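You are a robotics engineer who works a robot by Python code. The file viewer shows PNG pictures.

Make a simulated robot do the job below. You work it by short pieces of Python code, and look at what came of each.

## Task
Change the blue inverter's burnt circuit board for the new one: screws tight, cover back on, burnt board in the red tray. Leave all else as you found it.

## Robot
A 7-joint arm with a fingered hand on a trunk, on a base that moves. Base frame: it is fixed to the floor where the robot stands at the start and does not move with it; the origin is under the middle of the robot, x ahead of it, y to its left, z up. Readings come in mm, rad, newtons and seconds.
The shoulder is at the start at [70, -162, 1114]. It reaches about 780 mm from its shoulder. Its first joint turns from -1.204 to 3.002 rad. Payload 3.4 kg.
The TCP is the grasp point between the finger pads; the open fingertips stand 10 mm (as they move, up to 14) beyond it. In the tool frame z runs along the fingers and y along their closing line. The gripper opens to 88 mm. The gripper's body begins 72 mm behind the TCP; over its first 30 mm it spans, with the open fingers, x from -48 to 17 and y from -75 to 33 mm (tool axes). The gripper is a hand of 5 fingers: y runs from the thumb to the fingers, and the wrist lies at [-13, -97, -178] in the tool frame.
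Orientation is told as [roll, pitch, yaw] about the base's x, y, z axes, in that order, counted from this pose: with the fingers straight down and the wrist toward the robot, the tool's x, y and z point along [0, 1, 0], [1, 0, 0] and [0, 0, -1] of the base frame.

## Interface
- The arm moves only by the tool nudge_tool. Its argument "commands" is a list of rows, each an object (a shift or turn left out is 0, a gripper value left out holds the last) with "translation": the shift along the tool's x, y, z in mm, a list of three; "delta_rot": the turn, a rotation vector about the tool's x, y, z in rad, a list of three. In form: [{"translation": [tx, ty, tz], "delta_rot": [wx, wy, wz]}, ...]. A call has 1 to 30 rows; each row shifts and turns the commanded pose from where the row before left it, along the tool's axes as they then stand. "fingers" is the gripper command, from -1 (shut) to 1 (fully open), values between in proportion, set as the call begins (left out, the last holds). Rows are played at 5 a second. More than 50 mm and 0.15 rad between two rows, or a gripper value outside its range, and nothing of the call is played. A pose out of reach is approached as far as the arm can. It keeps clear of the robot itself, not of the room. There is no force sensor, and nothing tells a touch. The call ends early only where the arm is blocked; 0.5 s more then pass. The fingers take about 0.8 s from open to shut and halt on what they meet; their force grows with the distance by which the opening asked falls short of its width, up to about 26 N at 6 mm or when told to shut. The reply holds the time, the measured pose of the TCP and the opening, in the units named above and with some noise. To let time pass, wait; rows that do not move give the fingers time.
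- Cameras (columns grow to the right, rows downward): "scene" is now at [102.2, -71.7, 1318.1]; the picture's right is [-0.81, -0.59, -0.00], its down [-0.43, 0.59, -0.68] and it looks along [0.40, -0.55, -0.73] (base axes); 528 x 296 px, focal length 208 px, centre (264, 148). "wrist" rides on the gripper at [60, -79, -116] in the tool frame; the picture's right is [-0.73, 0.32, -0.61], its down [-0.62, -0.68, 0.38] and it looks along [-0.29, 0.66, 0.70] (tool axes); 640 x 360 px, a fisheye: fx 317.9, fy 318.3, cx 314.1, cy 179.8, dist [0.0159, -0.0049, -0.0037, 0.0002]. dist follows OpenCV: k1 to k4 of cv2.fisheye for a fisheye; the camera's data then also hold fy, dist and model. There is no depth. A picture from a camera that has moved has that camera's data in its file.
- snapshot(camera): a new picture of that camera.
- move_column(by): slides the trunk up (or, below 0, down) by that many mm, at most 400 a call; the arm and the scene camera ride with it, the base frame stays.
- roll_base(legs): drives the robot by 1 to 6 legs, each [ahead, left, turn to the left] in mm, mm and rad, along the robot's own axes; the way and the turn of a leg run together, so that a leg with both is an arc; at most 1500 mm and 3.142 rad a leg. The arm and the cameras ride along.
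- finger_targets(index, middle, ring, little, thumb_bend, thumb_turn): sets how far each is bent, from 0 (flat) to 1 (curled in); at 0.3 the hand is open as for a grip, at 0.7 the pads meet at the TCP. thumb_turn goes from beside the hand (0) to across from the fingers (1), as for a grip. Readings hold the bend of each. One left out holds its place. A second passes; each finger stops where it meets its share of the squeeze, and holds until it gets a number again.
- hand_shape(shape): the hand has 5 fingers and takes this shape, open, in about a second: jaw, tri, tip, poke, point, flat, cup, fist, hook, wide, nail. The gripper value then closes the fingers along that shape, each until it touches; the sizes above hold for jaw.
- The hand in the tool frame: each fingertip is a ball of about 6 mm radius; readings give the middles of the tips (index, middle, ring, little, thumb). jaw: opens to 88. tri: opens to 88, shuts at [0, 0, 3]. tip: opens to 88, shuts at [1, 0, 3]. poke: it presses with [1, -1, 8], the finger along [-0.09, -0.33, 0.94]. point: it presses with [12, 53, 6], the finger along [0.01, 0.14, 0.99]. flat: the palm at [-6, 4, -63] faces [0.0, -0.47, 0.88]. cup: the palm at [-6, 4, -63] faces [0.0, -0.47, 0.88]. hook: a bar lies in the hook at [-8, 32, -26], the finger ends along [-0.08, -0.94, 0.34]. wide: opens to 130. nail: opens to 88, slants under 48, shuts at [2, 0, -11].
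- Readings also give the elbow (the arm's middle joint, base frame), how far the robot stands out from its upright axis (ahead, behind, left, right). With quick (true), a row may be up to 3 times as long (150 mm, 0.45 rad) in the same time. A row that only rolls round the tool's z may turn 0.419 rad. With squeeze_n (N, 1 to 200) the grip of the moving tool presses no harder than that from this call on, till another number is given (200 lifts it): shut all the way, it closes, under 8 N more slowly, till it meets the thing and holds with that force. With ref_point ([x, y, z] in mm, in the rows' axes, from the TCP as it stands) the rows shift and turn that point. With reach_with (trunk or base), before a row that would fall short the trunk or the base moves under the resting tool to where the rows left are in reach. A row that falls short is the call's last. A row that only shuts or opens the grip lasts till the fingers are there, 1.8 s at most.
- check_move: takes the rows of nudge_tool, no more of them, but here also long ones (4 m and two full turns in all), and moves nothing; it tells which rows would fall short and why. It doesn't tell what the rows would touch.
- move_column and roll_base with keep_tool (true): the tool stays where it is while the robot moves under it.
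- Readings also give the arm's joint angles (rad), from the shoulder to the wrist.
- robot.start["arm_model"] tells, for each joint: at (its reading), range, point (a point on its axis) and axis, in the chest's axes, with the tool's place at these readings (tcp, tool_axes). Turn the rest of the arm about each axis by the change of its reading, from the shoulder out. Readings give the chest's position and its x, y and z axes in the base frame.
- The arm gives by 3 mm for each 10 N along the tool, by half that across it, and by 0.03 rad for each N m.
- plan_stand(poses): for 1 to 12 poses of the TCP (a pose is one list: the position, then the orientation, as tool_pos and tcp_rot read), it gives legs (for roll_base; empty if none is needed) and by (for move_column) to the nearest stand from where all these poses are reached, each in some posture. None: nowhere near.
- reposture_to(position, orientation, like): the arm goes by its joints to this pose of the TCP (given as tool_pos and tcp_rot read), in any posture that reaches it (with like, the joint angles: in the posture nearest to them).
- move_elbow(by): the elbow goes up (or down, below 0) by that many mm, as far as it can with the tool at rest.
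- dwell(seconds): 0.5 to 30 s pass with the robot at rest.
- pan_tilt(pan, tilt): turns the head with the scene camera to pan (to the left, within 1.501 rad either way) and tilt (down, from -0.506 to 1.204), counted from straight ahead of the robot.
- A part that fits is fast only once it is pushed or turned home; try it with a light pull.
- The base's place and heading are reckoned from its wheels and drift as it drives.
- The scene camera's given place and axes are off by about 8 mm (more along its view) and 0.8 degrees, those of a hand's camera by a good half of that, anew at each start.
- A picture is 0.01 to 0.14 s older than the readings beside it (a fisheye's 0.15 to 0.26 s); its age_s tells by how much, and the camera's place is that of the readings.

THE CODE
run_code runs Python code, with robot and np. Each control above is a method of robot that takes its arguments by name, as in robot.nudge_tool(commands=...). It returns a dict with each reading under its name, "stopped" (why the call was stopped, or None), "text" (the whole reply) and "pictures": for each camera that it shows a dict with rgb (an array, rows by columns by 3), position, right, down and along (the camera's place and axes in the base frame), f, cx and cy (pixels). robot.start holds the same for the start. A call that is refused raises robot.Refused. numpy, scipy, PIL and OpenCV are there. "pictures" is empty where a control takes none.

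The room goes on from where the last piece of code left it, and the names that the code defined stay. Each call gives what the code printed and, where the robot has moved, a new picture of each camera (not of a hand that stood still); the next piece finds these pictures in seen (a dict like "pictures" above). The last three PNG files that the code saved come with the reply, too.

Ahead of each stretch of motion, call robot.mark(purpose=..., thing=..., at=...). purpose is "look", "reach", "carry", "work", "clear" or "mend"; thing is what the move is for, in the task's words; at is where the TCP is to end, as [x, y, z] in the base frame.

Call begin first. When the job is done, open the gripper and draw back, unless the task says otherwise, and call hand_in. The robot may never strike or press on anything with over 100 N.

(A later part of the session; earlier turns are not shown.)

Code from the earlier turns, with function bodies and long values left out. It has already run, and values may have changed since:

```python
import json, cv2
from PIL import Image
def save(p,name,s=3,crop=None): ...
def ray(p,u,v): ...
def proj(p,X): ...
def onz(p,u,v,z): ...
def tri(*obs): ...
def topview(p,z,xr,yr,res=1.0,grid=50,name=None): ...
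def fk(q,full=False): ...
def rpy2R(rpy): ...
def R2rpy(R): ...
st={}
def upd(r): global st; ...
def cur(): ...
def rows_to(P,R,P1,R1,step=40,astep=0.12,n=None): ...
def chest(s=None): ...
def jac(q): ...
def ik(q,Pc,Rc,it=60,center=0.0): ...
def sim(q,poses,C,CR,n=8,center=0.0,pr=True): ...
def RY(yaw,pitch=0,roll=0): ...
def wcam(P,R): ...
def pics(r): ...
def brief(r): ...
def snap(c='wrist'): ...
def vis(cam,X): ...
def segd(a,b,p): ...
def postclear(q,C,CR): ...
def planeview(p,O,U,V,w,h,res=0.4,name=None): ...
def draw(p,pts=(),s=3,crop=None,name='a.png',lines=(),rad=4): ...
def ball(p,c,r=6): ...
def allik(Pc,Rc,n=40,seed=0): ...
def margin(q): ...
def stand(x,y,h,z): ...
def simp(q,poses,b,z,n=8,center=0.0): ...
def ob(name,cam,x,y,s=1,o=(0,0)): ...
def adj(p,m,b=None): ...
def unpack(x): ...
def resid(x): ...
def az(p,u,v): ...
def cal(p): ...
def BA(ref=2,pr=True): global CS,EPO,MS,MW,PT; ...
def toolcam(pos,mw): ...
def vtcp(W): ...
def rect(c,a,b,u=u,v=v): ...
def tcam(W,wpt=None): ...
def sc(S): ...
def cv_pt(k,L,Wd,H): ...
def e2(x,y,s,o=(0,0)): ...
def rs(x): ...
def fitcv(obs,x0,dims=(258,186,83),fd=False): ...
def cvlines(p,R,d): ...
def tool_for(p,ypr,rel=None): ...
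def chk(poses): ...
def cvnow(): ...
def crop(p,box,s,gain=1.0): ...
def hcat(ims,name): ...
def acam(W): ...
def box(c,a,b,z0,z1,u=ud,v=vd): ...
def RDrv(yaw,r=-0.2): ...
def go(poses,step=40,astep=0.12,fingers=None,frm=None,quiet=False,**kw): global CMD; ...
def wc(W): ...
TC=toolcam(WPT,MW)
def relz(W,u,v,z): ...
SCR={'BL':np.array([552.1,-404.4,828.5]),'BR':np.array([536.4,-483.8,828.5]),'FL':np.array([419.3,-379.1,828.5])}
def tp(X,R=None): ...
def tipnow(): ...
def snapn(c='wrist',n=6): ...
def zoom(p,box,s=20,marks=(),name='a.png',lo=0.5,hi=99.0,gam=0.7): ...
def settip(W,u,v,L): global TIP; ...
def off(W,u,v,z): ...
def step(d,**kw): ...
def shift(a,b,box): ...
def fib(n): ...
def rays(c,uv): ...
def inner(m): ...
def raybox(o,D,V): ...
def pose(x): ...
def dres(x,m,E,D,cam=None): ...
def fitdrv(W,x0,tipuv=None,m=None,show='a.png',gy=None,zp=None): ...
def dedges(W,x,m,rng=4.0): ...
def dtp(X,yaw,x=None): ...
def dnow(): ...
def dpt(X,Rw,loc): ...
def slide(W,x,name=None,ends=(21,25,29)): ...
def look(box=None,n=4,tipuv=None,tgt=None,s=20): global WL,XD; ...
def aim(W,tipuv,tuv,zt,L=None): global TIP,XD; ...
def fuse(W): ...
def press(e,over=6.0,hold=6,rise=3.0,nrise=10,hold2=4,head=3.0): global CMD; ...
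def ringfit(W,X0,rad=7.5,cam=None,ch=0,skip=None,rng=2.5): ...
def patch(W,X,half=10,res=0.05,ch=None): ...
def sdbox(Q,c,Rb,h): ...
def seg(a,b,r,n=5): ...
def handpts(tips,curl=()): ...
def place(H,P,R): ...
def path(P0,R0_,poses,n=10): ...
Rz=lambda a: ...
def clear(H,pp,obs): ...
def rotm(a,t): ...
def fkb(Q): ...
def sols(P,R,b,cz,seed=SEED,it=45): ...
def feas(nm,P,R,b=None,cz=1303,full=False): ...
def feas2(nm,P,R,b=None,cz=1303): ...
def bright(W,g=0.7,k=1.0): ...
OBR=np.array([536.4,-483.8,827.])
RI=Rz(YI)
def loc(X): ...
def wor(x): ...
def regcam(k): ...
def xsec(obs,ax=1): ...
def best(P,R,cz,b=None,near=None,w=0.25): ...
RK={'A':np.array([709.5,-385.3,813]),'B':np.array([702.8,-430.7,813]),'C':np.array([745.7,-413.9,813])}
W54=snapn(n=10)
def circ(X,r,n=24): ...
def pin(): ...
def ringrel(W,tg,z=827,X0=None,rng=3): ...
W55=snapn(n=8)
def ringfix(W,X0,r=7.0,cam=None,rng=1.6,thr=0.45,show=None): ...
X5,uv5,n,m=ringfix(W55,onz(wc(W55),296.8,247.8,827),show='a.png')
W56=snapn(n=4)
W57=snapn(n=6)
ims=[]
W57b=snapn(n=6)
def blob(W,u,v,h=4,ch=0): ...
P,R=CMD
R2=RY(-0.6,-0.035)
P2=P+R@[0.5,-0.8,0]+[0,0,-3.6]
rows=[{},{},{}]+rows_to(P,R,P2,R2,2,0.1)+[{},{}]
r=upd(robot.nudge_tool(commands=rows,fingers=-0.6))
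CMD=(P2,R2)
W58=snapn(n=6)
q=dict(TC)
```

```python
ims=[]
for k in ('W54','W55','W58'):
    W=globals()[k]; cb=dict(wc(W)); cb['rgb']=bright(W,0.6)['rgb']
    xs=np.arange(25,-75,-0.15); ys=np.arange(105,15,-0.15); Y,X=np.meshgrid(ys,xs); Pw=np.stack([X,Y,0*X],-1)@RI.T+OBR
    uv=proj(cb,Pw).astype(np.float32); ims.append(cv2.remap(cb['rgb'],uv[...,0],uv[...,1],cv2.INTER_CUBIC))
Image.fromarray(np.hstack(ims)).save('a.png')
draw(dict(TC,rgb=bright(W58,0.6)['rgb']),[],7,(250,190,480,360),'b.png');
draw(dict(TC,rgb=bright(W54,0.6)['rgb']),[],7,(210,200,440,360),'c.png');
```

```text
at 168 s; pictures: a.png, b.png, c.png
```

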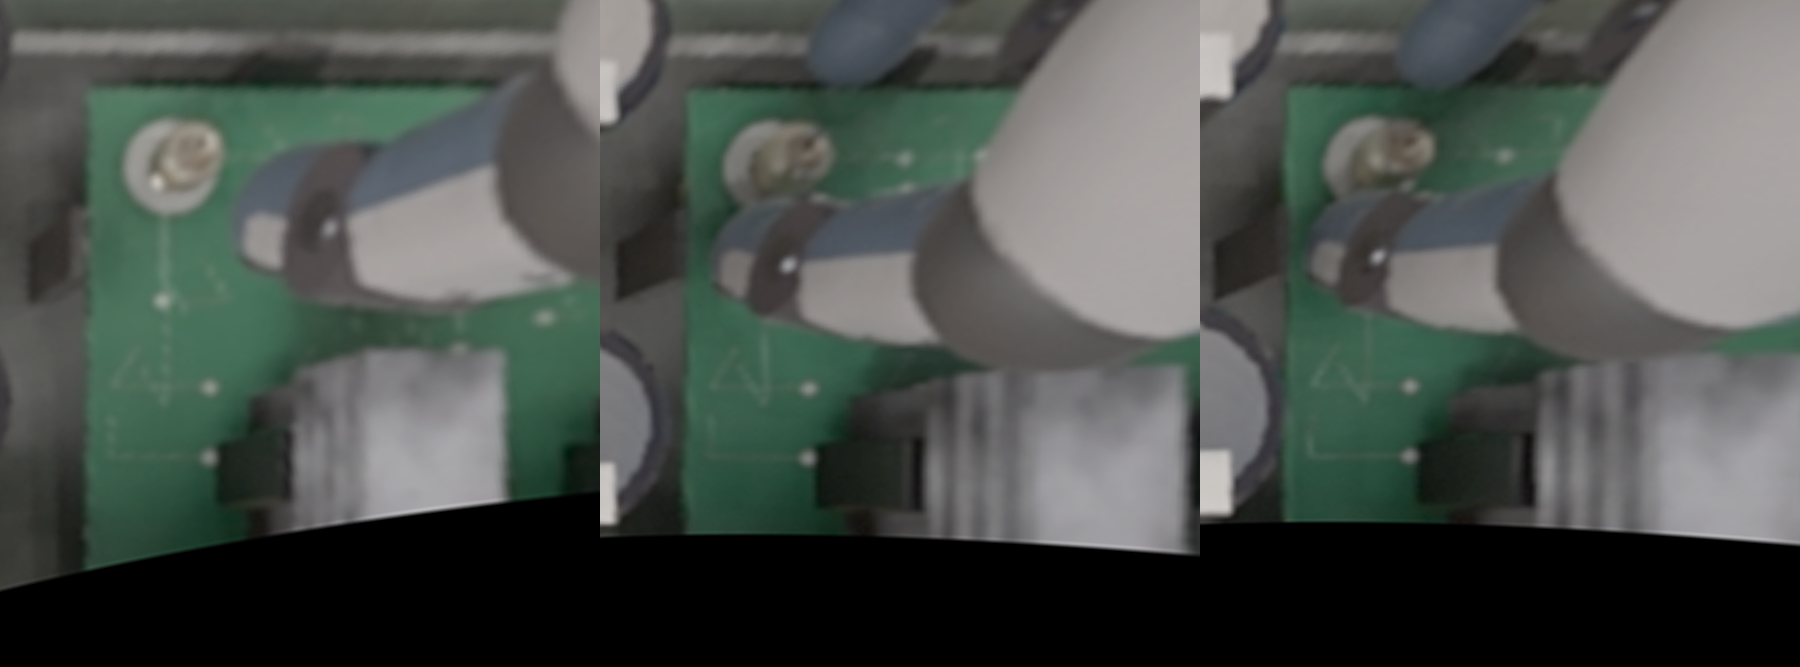

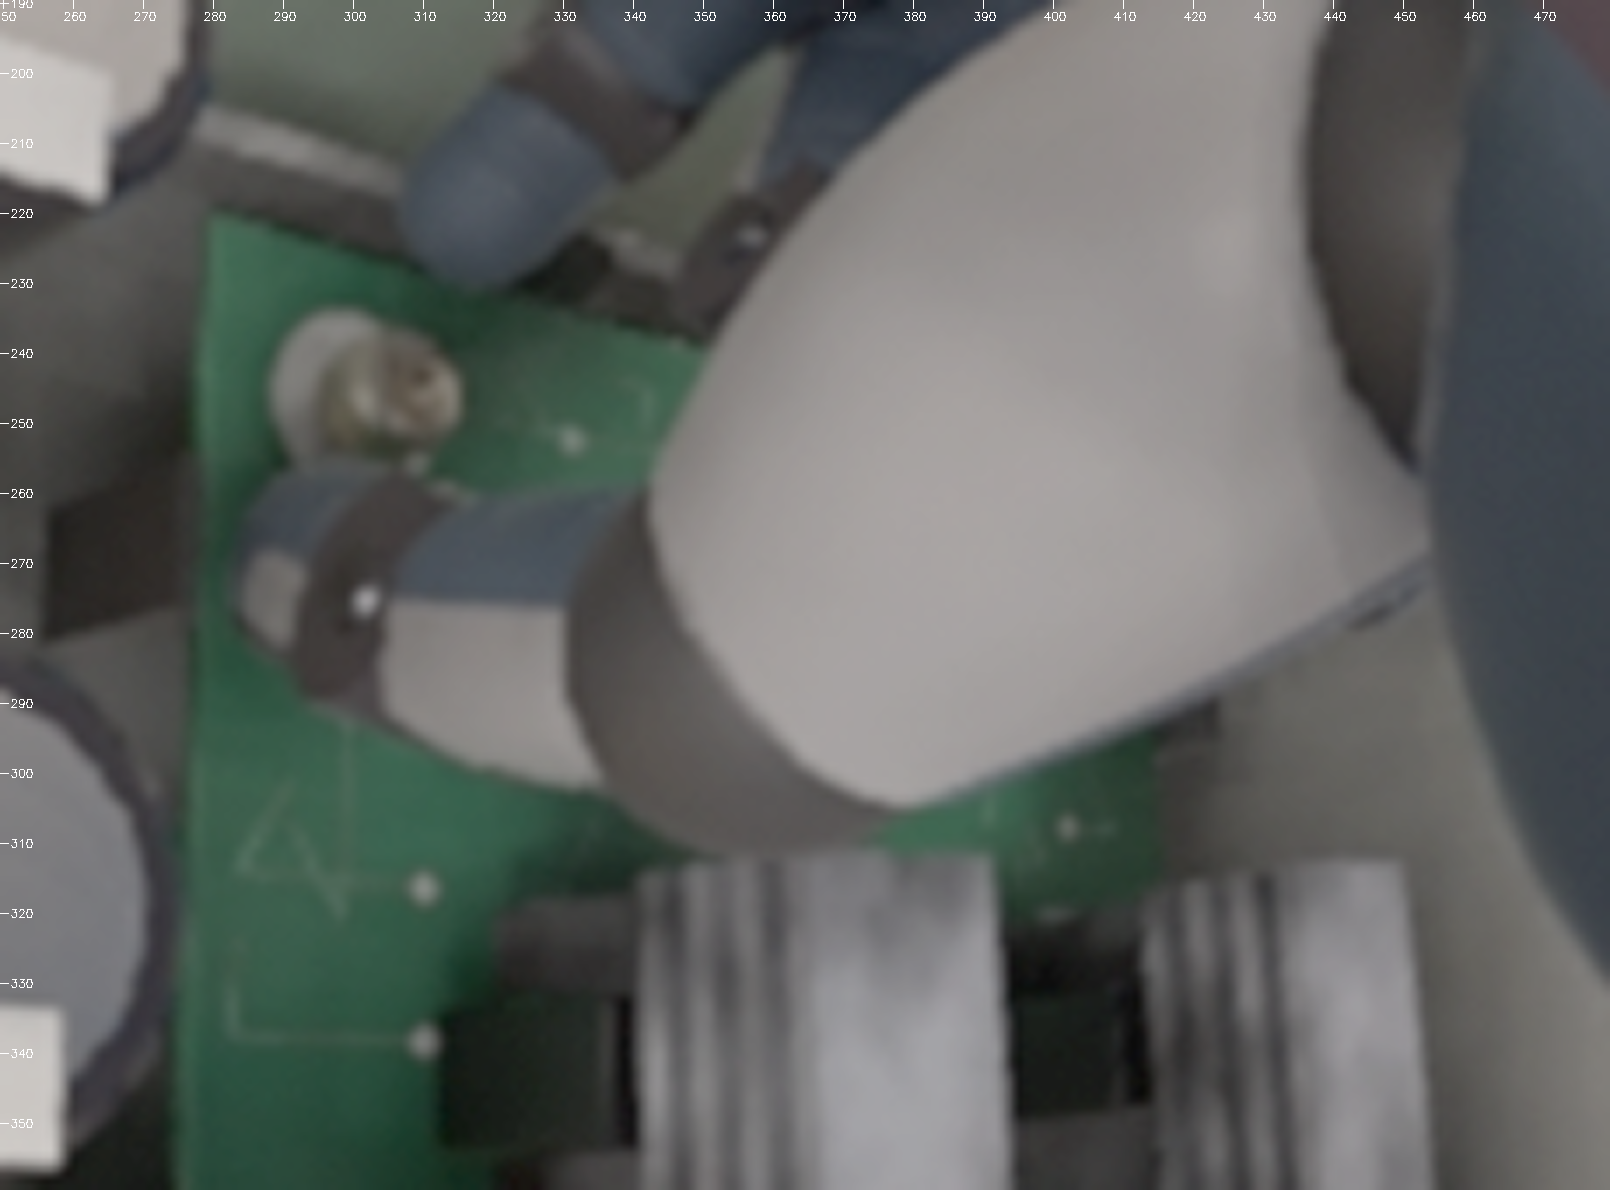

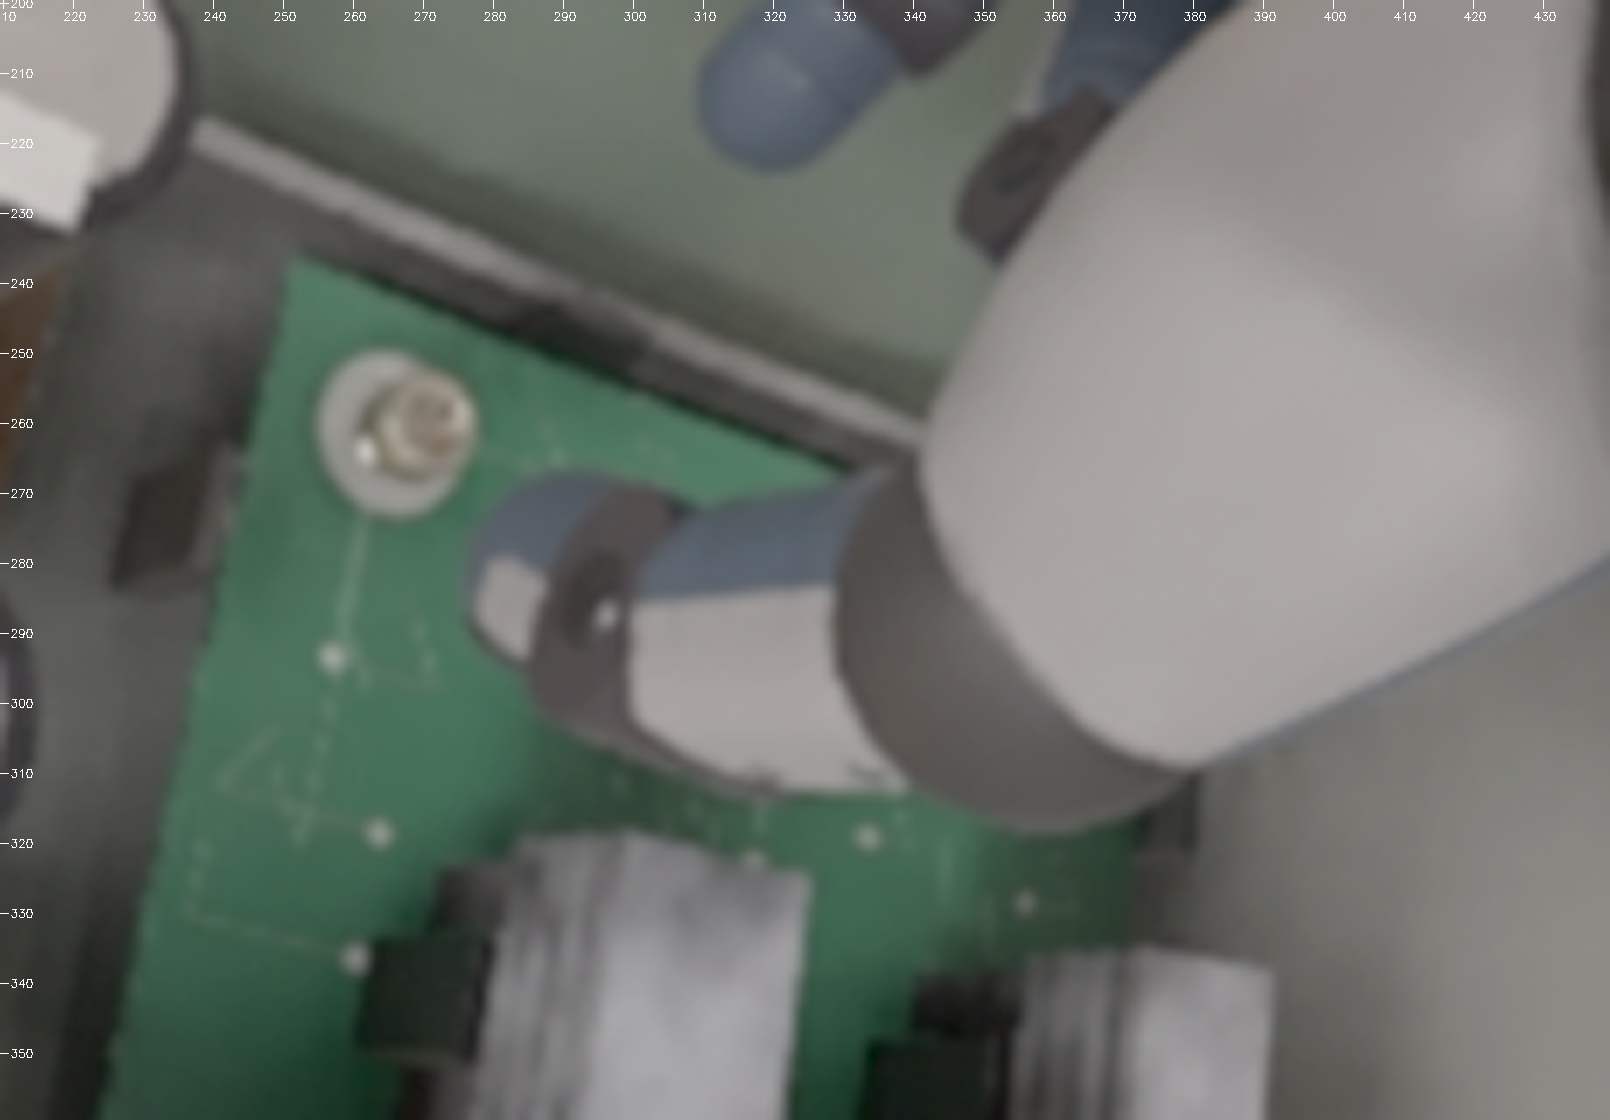

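```python
r=upd(robot.nudge_tool(commands=[{},{},{},{}],fingers=13/44-1)); brief(r); print('cmd',CMD[0],r['fingertips'],r['width'])
W59=snapn(n=4); print('cam',W59['position']-W59['tcp'][1]@np.array([60,-78,-115.3]))
q=dict(TC); q['rgb']=bright(W59,0.6)['rgb']; draw(q,st['fingertips'],9,(270,200,400,325),'b.png');
```

```text
stop None t 169.3 pos [552.2, -405.7, 835.7] rot [0.004, -0.033, -0.599] w 8.9 q [1.253, 1.492, -1.855, 1.684, 0.616, -0.665, 1.433] elb [244.7, -375.1, 1157.9]
cmd [ 550.889 -404.748  833.   ] [[0.0, 12.3, 4.2], [-7.0, -3.2, -38.8], [-19.7, -6.3, -45.8], [-30.8, -6.5, -51.7], [-0.1, -11.4, 2.0]] 8.9
cam [ 551.965 -406.176  835.897]
at 169 s; pictures: scene, wrist, b.png
```

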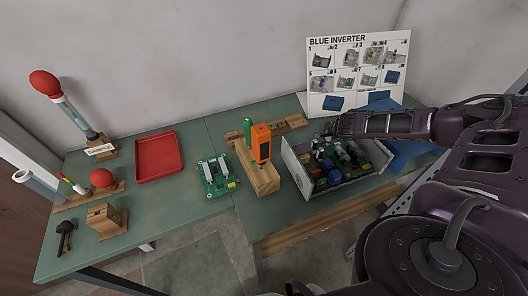

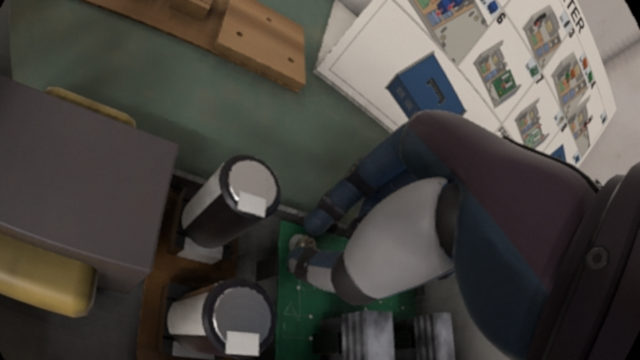

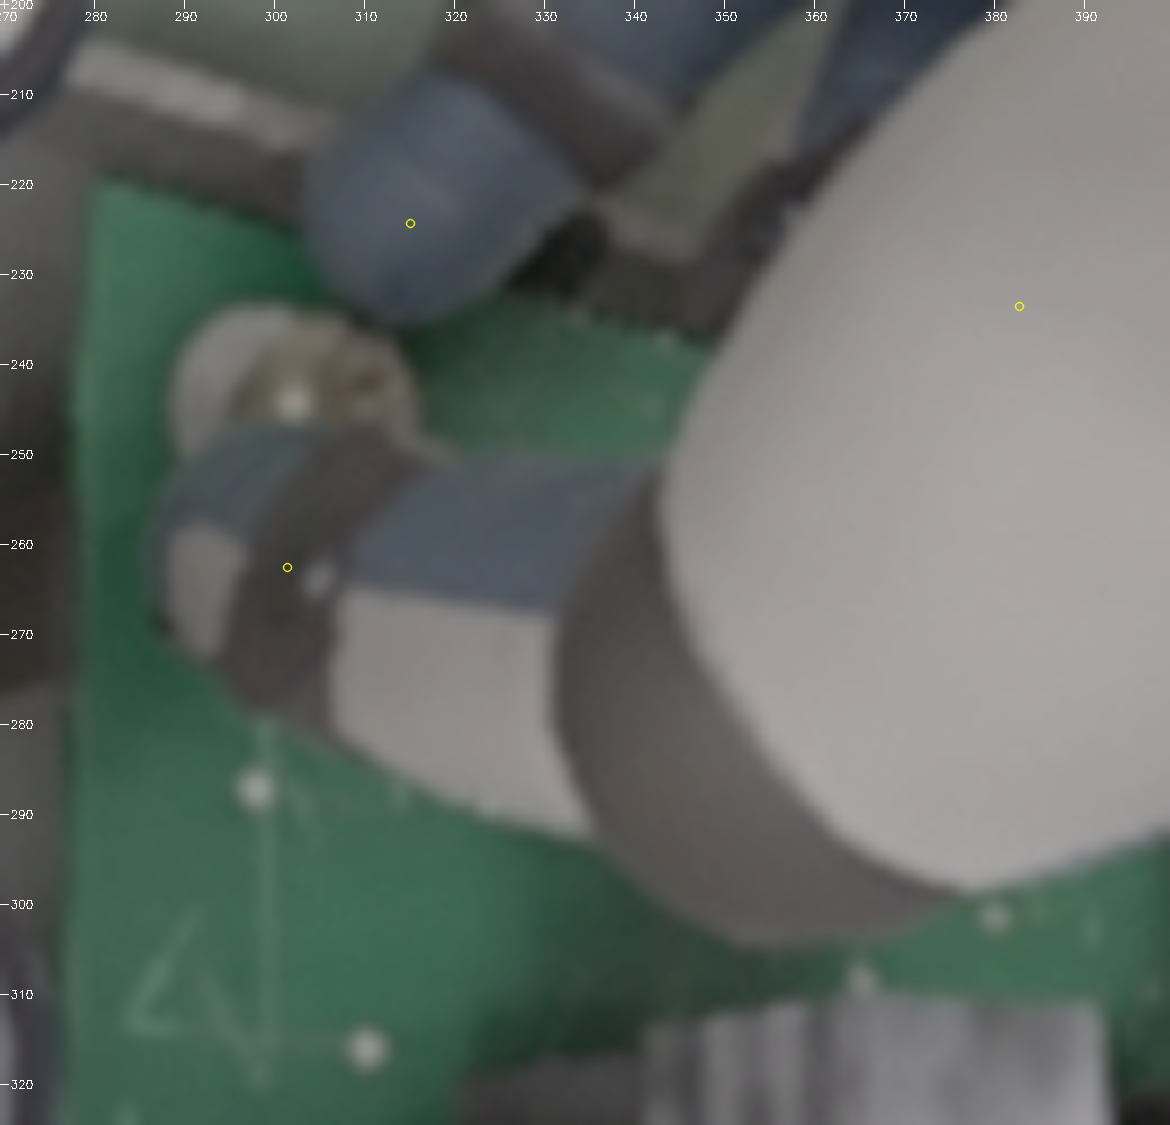

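```python
P,R=CMD; R2=RY(-0.6,-0.085); P2=P+[0,0,1.0]+R@[0,-0.5,0]
r=go([(P2,R2)]); print(r['fingertips'],r['width'])
r=upd(robot.nudge_tool(commands=[{},{},{},{}],fingers=-1,squeeze_n=4)); brief(r); print('cmd',CMD[0],r['fingertips'],r['width'],r['bend'])
W60=snapn(n=4); print('cam',W60['position']-W60['tcp'][1]@np.array([60,-78,-115.3]))
q=dict(TC); q['rgb']=bright(W60,0.6)['rgb']; draw(q,st['fingertips'],12,(275,205,355,290),'b.png');
```

```text
stop None t 169.9 pos [551.4, -404.6, 838.1] rot [0.005, -0.084, -0.6] w 11.5 q [1.232, 1.503, -1.854, 1.714, 0.492, -0.667, 1.545] elb [241.2, -379.2, 1158.7]
[[0.0, 12.3, 4.2], [-7.0, -3.2, -38.8], [-20.5, -6.4, -45.3], [-29.5, -6.7, -51.6], [0.0, -14.0, 1.9]] 11.5
stop None t 171.3 pos [551.3, -404.7, 837.9] rot [0.005, -0.084, -0.6] w 0.0 q [1.23, 1.503, -1.855, 1.714, 0.489, -0.665, 1.548] elb [241.2, -379.2, 1158.7]
cmd [ 550.476 -404.465  833.983] [[2.0, 6.5, 4.1], [-7.3, -3.0, -44.1], [-21.1, -5.9, -50.5], [-29.9, -7.2, -55.3], [-0.2, -10.1, 3.6]] 0.0 [0.64, 0.97, 0.99, 0.99, 0.68, 1.0]
cam [ 551.501 -405.707  836.653]
at 171 s; pictures: scene, wrist, b.png
```

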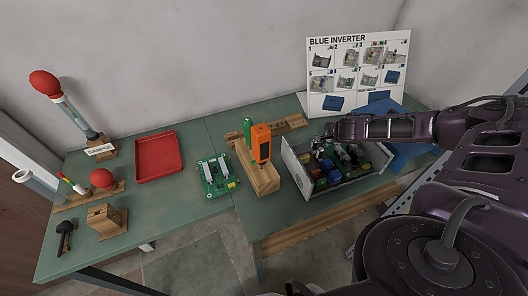

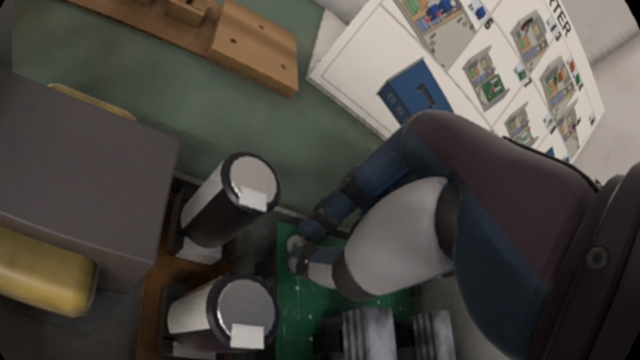

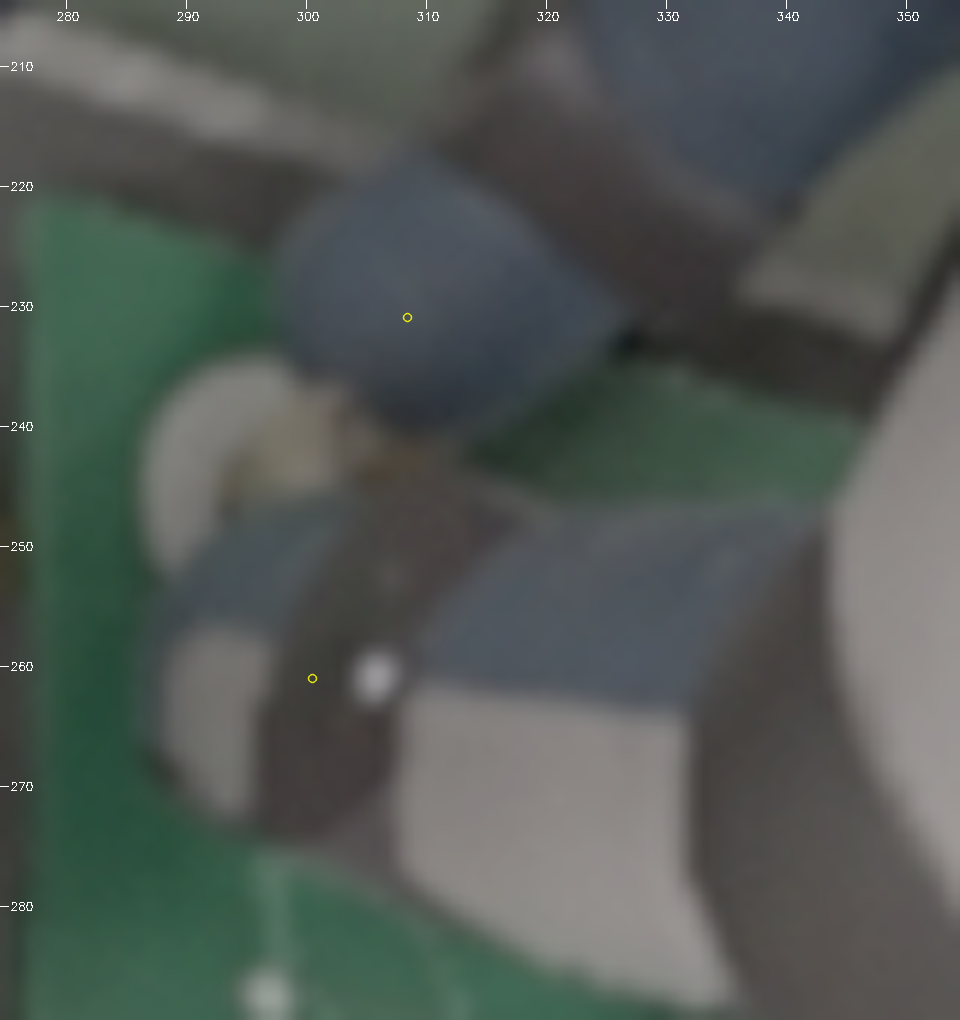

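```python
robot.mark(purpose="carry", thing="back-left screw to the parking block", at=[709,-385,825])
P,R=CMD; P=P+[0.6,-0.5,0]
r=go([(P+[0,0,12],R,3),(P+[0,0,28],R,8),(P+[0,0,28.01],R)]); print(r['fingertips'],r['width'])
W61=snapn(n=6)
q=dict(TC); q['rgb']=bright(W61,0.6)['rgb']; draw(q,st['fingertips'],12,(255,205,345,290),'b.png');
```

```text
stop None t 173.3 pos [551.1, -405.2, 864.1] rot [0.006, -0.083, -0.599] w 0.0 q [1.272, 1.552, -1.806, 1.77, 0.585, -0.719, 1.428] elb [228.6, -379.8, 1167.2]
[[2.0, 0.5, 2.5], [-7.1, -2.3, -46.5], [-20.7, -4.8, -52.4], [-30.5, -4.8, -57.0], [0.5, -7.4, 1.5]] 0.0
at 173 s; pictures: scene, wrist, b.png
```

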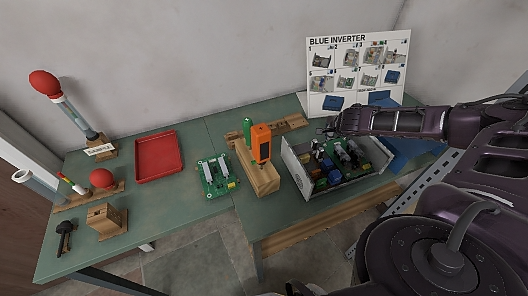

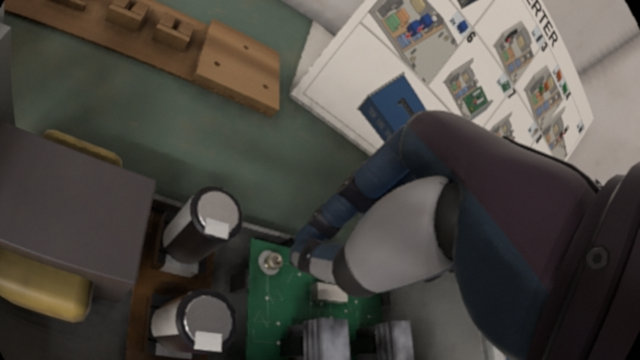

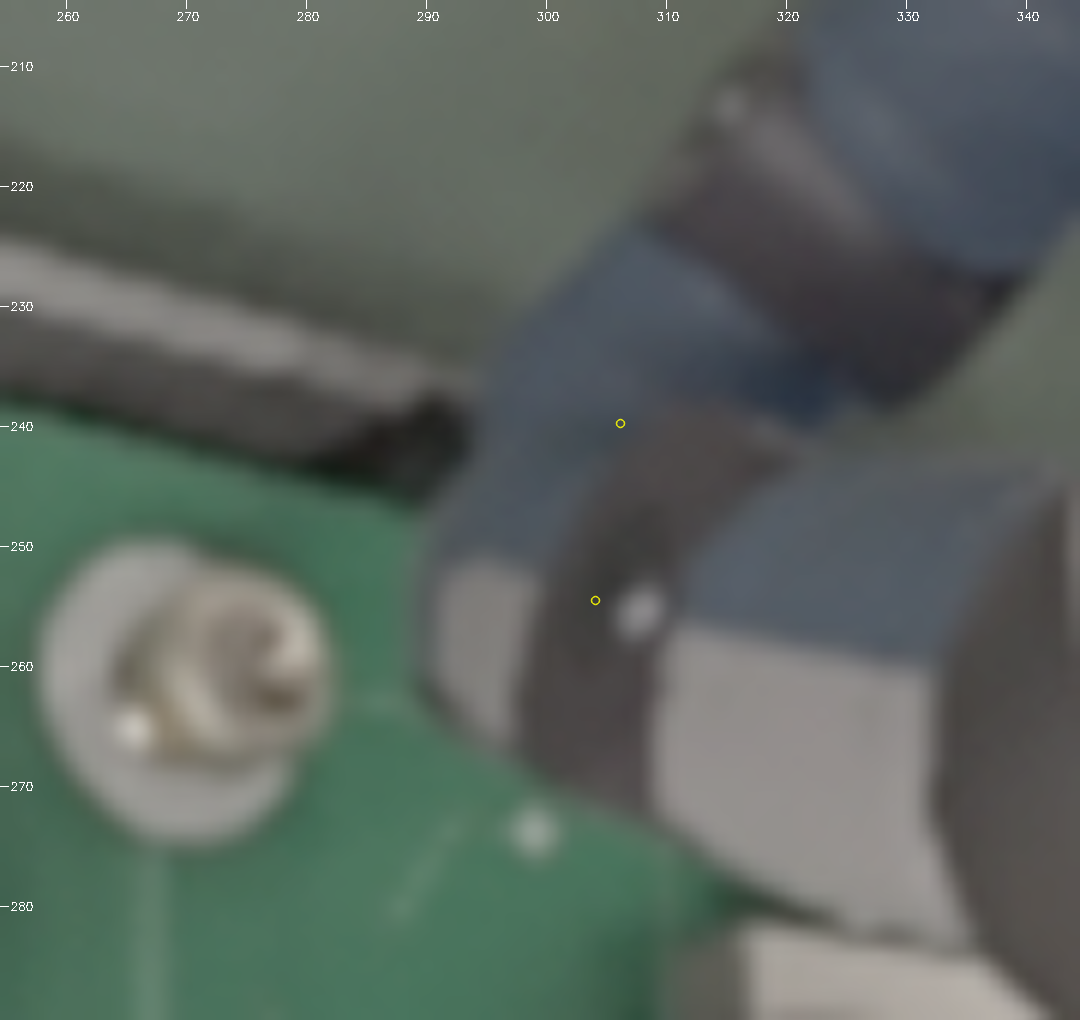

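```python
robot.mark(purpose="mend", thing="back-left screw of the burnt board", at=[551,-405,824])
r=upd(robot.hand_shape(shape='nail')); print(r['fingertips'],r['bend'],r['width'])
P,R=CMD; R2=RY(-0.6,0)
r=go([(P+[0,0,-3],R2,1.0),(P+[0,0,-3.01],R2),(P+[0,0,-3.02],R2)],fingers=18/44-1,squeeze_n=20); print(r['fingertips'],r['bend'],r['width'],CMD[0])
W62=snapn(n=6)
q=dict(TC); q['rgb']=bright(W62,0.55)['rgb']
L=[[(0,y,z) for z in (-60,10)] for y in (-40,-20,0,20,40)]+[[(0,y,z) for y in (-40,40)] for z in (-60,-40,-20,0)]
draw(q,r['fingertips'],8,(250,150,440,330),'a.png',L); draw(q,[],8,(250,150,440,330),'b.png');
```

```text
[[0.1, 46.8, 2.1], [-7.5, -3.6, -39.5], [-21.3, -6.1, -46.6], [-31.3, -6.3, -53.3], [0.1, -48.8, 1.9]] [0.32, 0.93, 0.96, 0.97, 0.32, 0.98] 83.6
stop None t 175.7 pos [551.7, -405.0, 858.7] rot [0.002, 0.002, -0.599] w 21.7 q [1.288, 1.525, -1.791, 1.712, 0.768, -0.731, 1.271] elb [234.1, -380.2, 1168.1]
[[2.3, 15.2, -11.5], [-6.9, -2.9, -39.8], [-20.8, -5.2, -46.1], [-30.7, -7.3, -51.4], [2.4, -17.6, -11.3]] [0.71, 0.93, 0.95, 0.96, 0.5, 1.0] 21.7 [ 551.076 -404.965  858.973]
at 176 s; pictures: scene, wrist, a.png, b.png
```

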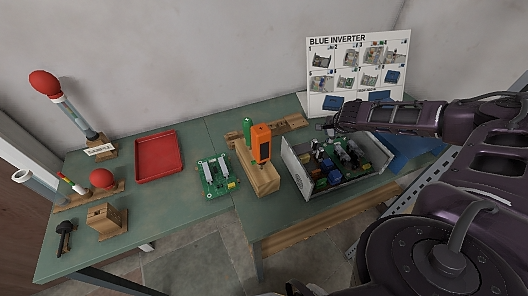

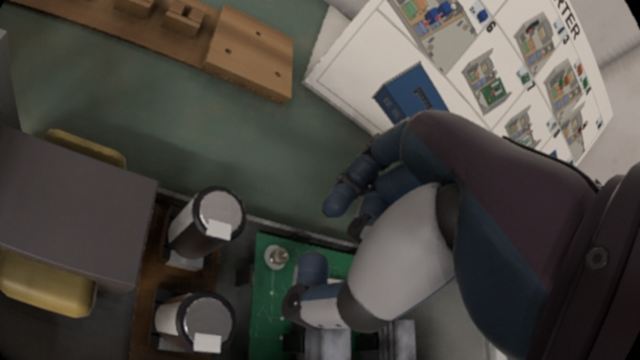

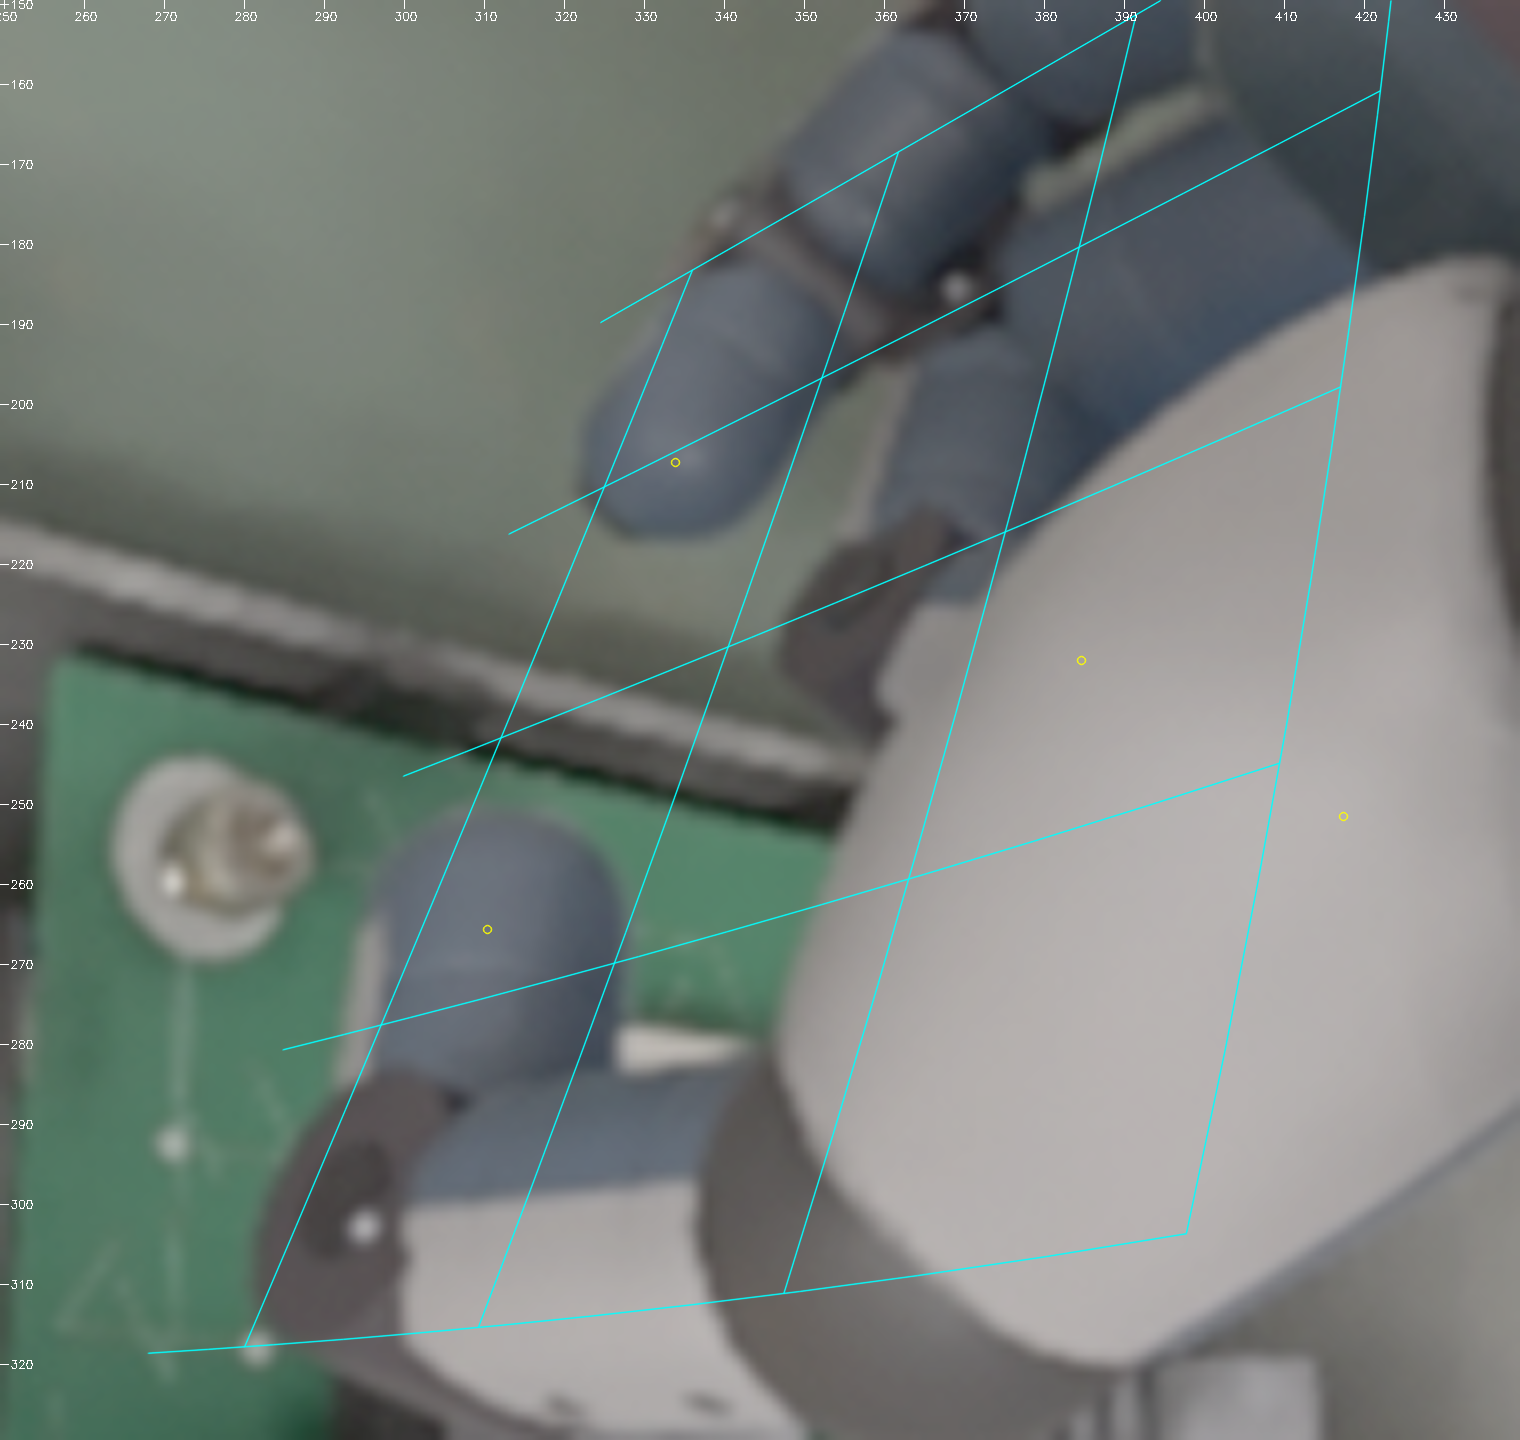

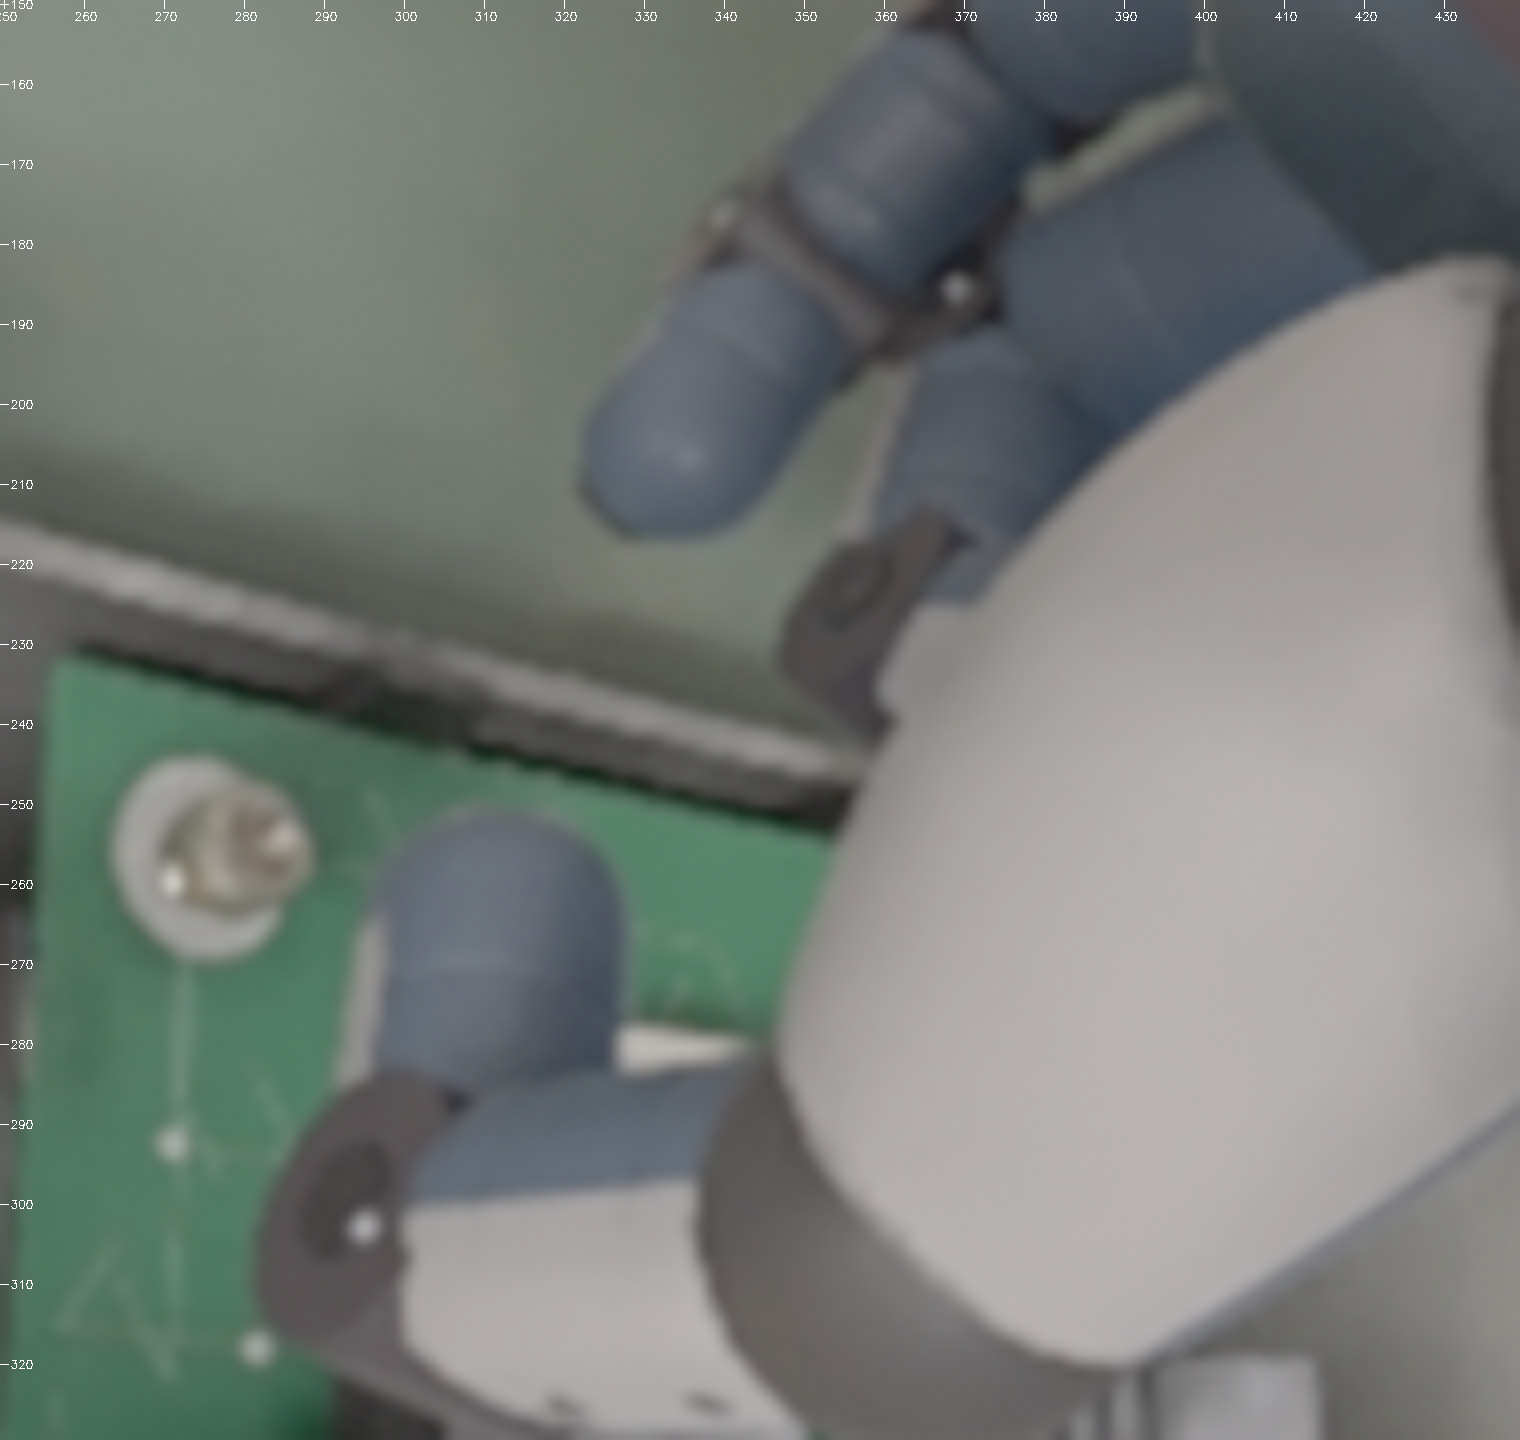

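```python
X6,uv6,n,m=ringfix(W62,SCR['BL']-[0,0,3.5]); d=relz(W62,*uv6,826.5); print(X6,uv6,n,d)
PN=np.array([2.2,-0.6,-5.3]); RB=RY(-0.52,0,-0.08)
tg=CMD[0]+d; tg[2]=826.5; print(tg)
Pg=tg+[0,0,3.5]-RB@PN
r=go([(Pg+[0,0,14],RB,10),(Pg,RB,5),(Pg+[0,0,.01],RB)],fingers=15/44-1); print(CMD[0],r['fingertips'],r['width'])
W63=snapn(n=6); print('cam',W63['position']-W63['tcp'][1]@np.array([60,-78,-115.3]))
def pv(W,name='b.png',box=(275,185,385,300),s=11,pts=None,lines=()):
    return draw(dict(TC,rgb=bright(W,0.55)['rgb']),st['fingertips'] if pts is None else pts,s,box,name,lines)
pv(W63);
```

```text
[ 552.042 -404.769  826.5  ] [275.12  256.722] 54 [ -0.718   1.147 -32.2  ]
[ 550.358 -403.819  826.5  ]
stop None t 177.3 pos [550.0, -407.4, 825.3] rot [-0.082, 0.004, -0.52] w 15.3 q [1.216, 1.457, -1.824, 1.648, 0.66, -0.684, 1.292] elb [254.4, -372.2, 1155.5]
[ 549.579 -406.388  824.903] [[2.2, 13.4, -10.3], [-6.9, -3.2, -38.8], [-20.2, -5.4, -47.1], [-29.9, -7.2, -52.5], [1.5, -13.8, -12.0]] 15.3
cam [ 550.502 -406.928  825.791]
at 177 s; pictures: scene, wrist, b.png
```

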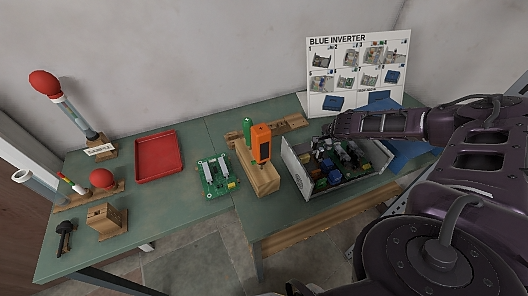

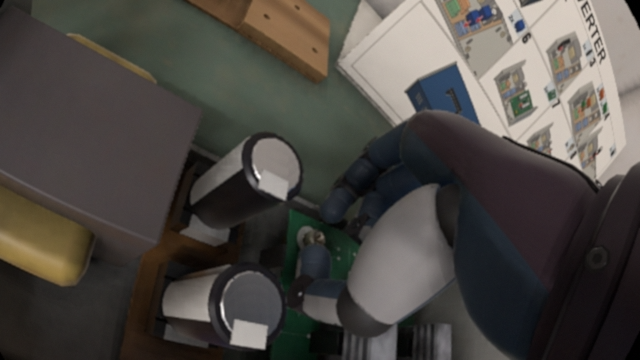

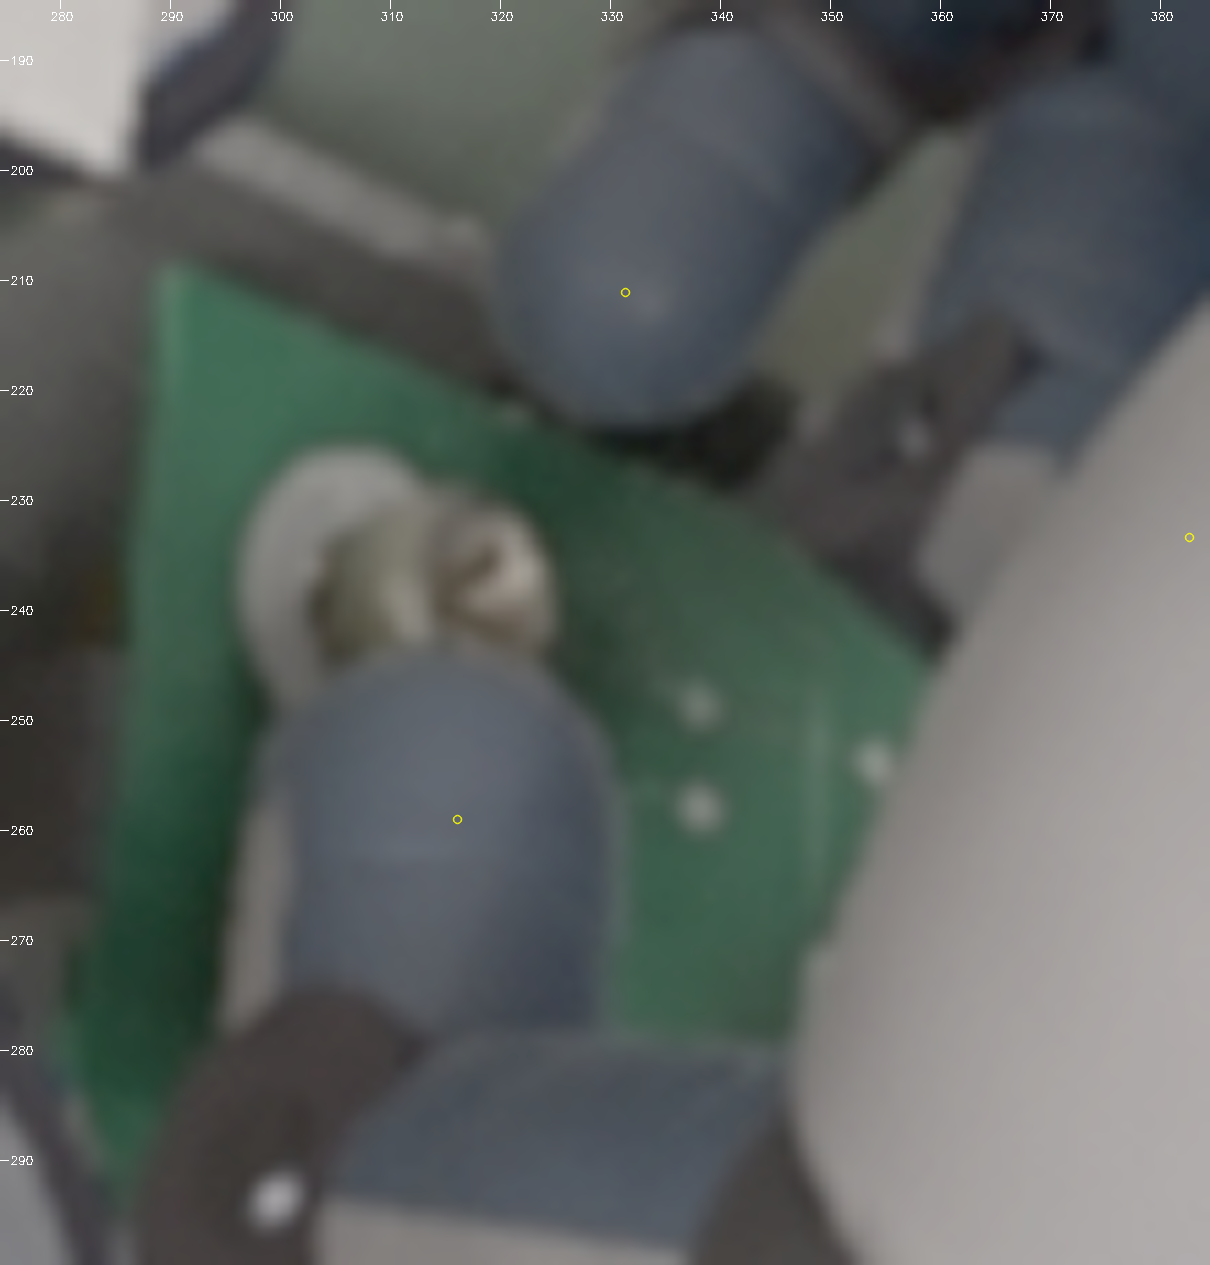

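```python
def intool(W,uv,z):
    return W['tcp'][1].T@relz(W,*uv,z)
X7,uv7,n,m=ringfix(W63,onz(wc(W63),308,239,826.5)); print(X7,uv7,n)
for z in (824,825,826,827): print(z,intool(W63,uv7,z),intool(W62,uv6,z),onz(wc(W63),*uv7,z),onz(wc(W62),*uv6,z))
t=intool(W63,uv7,826.0); P,R=CMD
P2=P+R@[t[0]-2.0,t[1]+0.3,0]; P2[2]=P[2]-5.5
r=go([(np.r_[P2[:2],P[2]-1.5],R),(P2,R,2),(P2+[0,0,.01],R)]); print(CMD[0],r['fingertips'],r['width'])
W64=snapn(n=6); print('cam',W64['position']-W64['tcp'][1]@np.array([60,-78,-115.3])); pv(W64)
X8,uv8,n,m=ringfix(W64,X7); print(X8,uv8,n)
for z in (824,825,826,827): print(z,intool(W64,uv8,z))
```

```text
[ 550.537 -404.667  826.5  ] [308.414 240.213] 31
824 [1.523 0.193 1.178] [-0.544  0.114 34.699] [ 551.278 -406.865  824.   ] [ 552.531 -406.335  824.   ]
825 [ 2.055 -0.504  0.134] [-0.135 -0.401 33.701] [ 550.981 -405.986  825.   ] [ 552.336 -405.709  825.   ]
826 [ 2.588 -1.201 -0.91 ] [ 0.273 -0.917 32.703] [ 550.685 -405.106  826.   ] [ 552.14  -405.083  826.   ]
827 [ 3.12  -1.898 -1.955] [ 0.682 -1.433 31.704] [ 550.388 -404.227  827.   ] [ 551.945 -404.456  827.   ]
stop None t 178.3 pos [550.2, -406.4, 821.2] rot [-0.082, 0.002, -0.52] w 15.6 q [1.203, 1.45, -1.827, 1.639, 0.642, -0.674, 1.314] elb [252.7, -377.0, 1152.2]
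[ 549.088 -405.432  819.413] [[2.2, 13.4, -10.3], [-6.9, -3.2, -38.8], [-20.2, -5.4, -47.1], [-29.9, -7.2, -52.5], [1.5, -13.8, -12.0]] 15.6
cam [ 550.494 -406.437  821.746]
[ 551.859 -406.5    826.5  ] [318.4   236.531] 30
824 [-0.558  2.641 -2.769]
825 [ 0.015  1.893 -3.818]
826 [ 0.588  1.145 -4.867]
827 [ 1.161  0.398 -5.916]
at 178 s; pictures: scene, wrist, b.png
```

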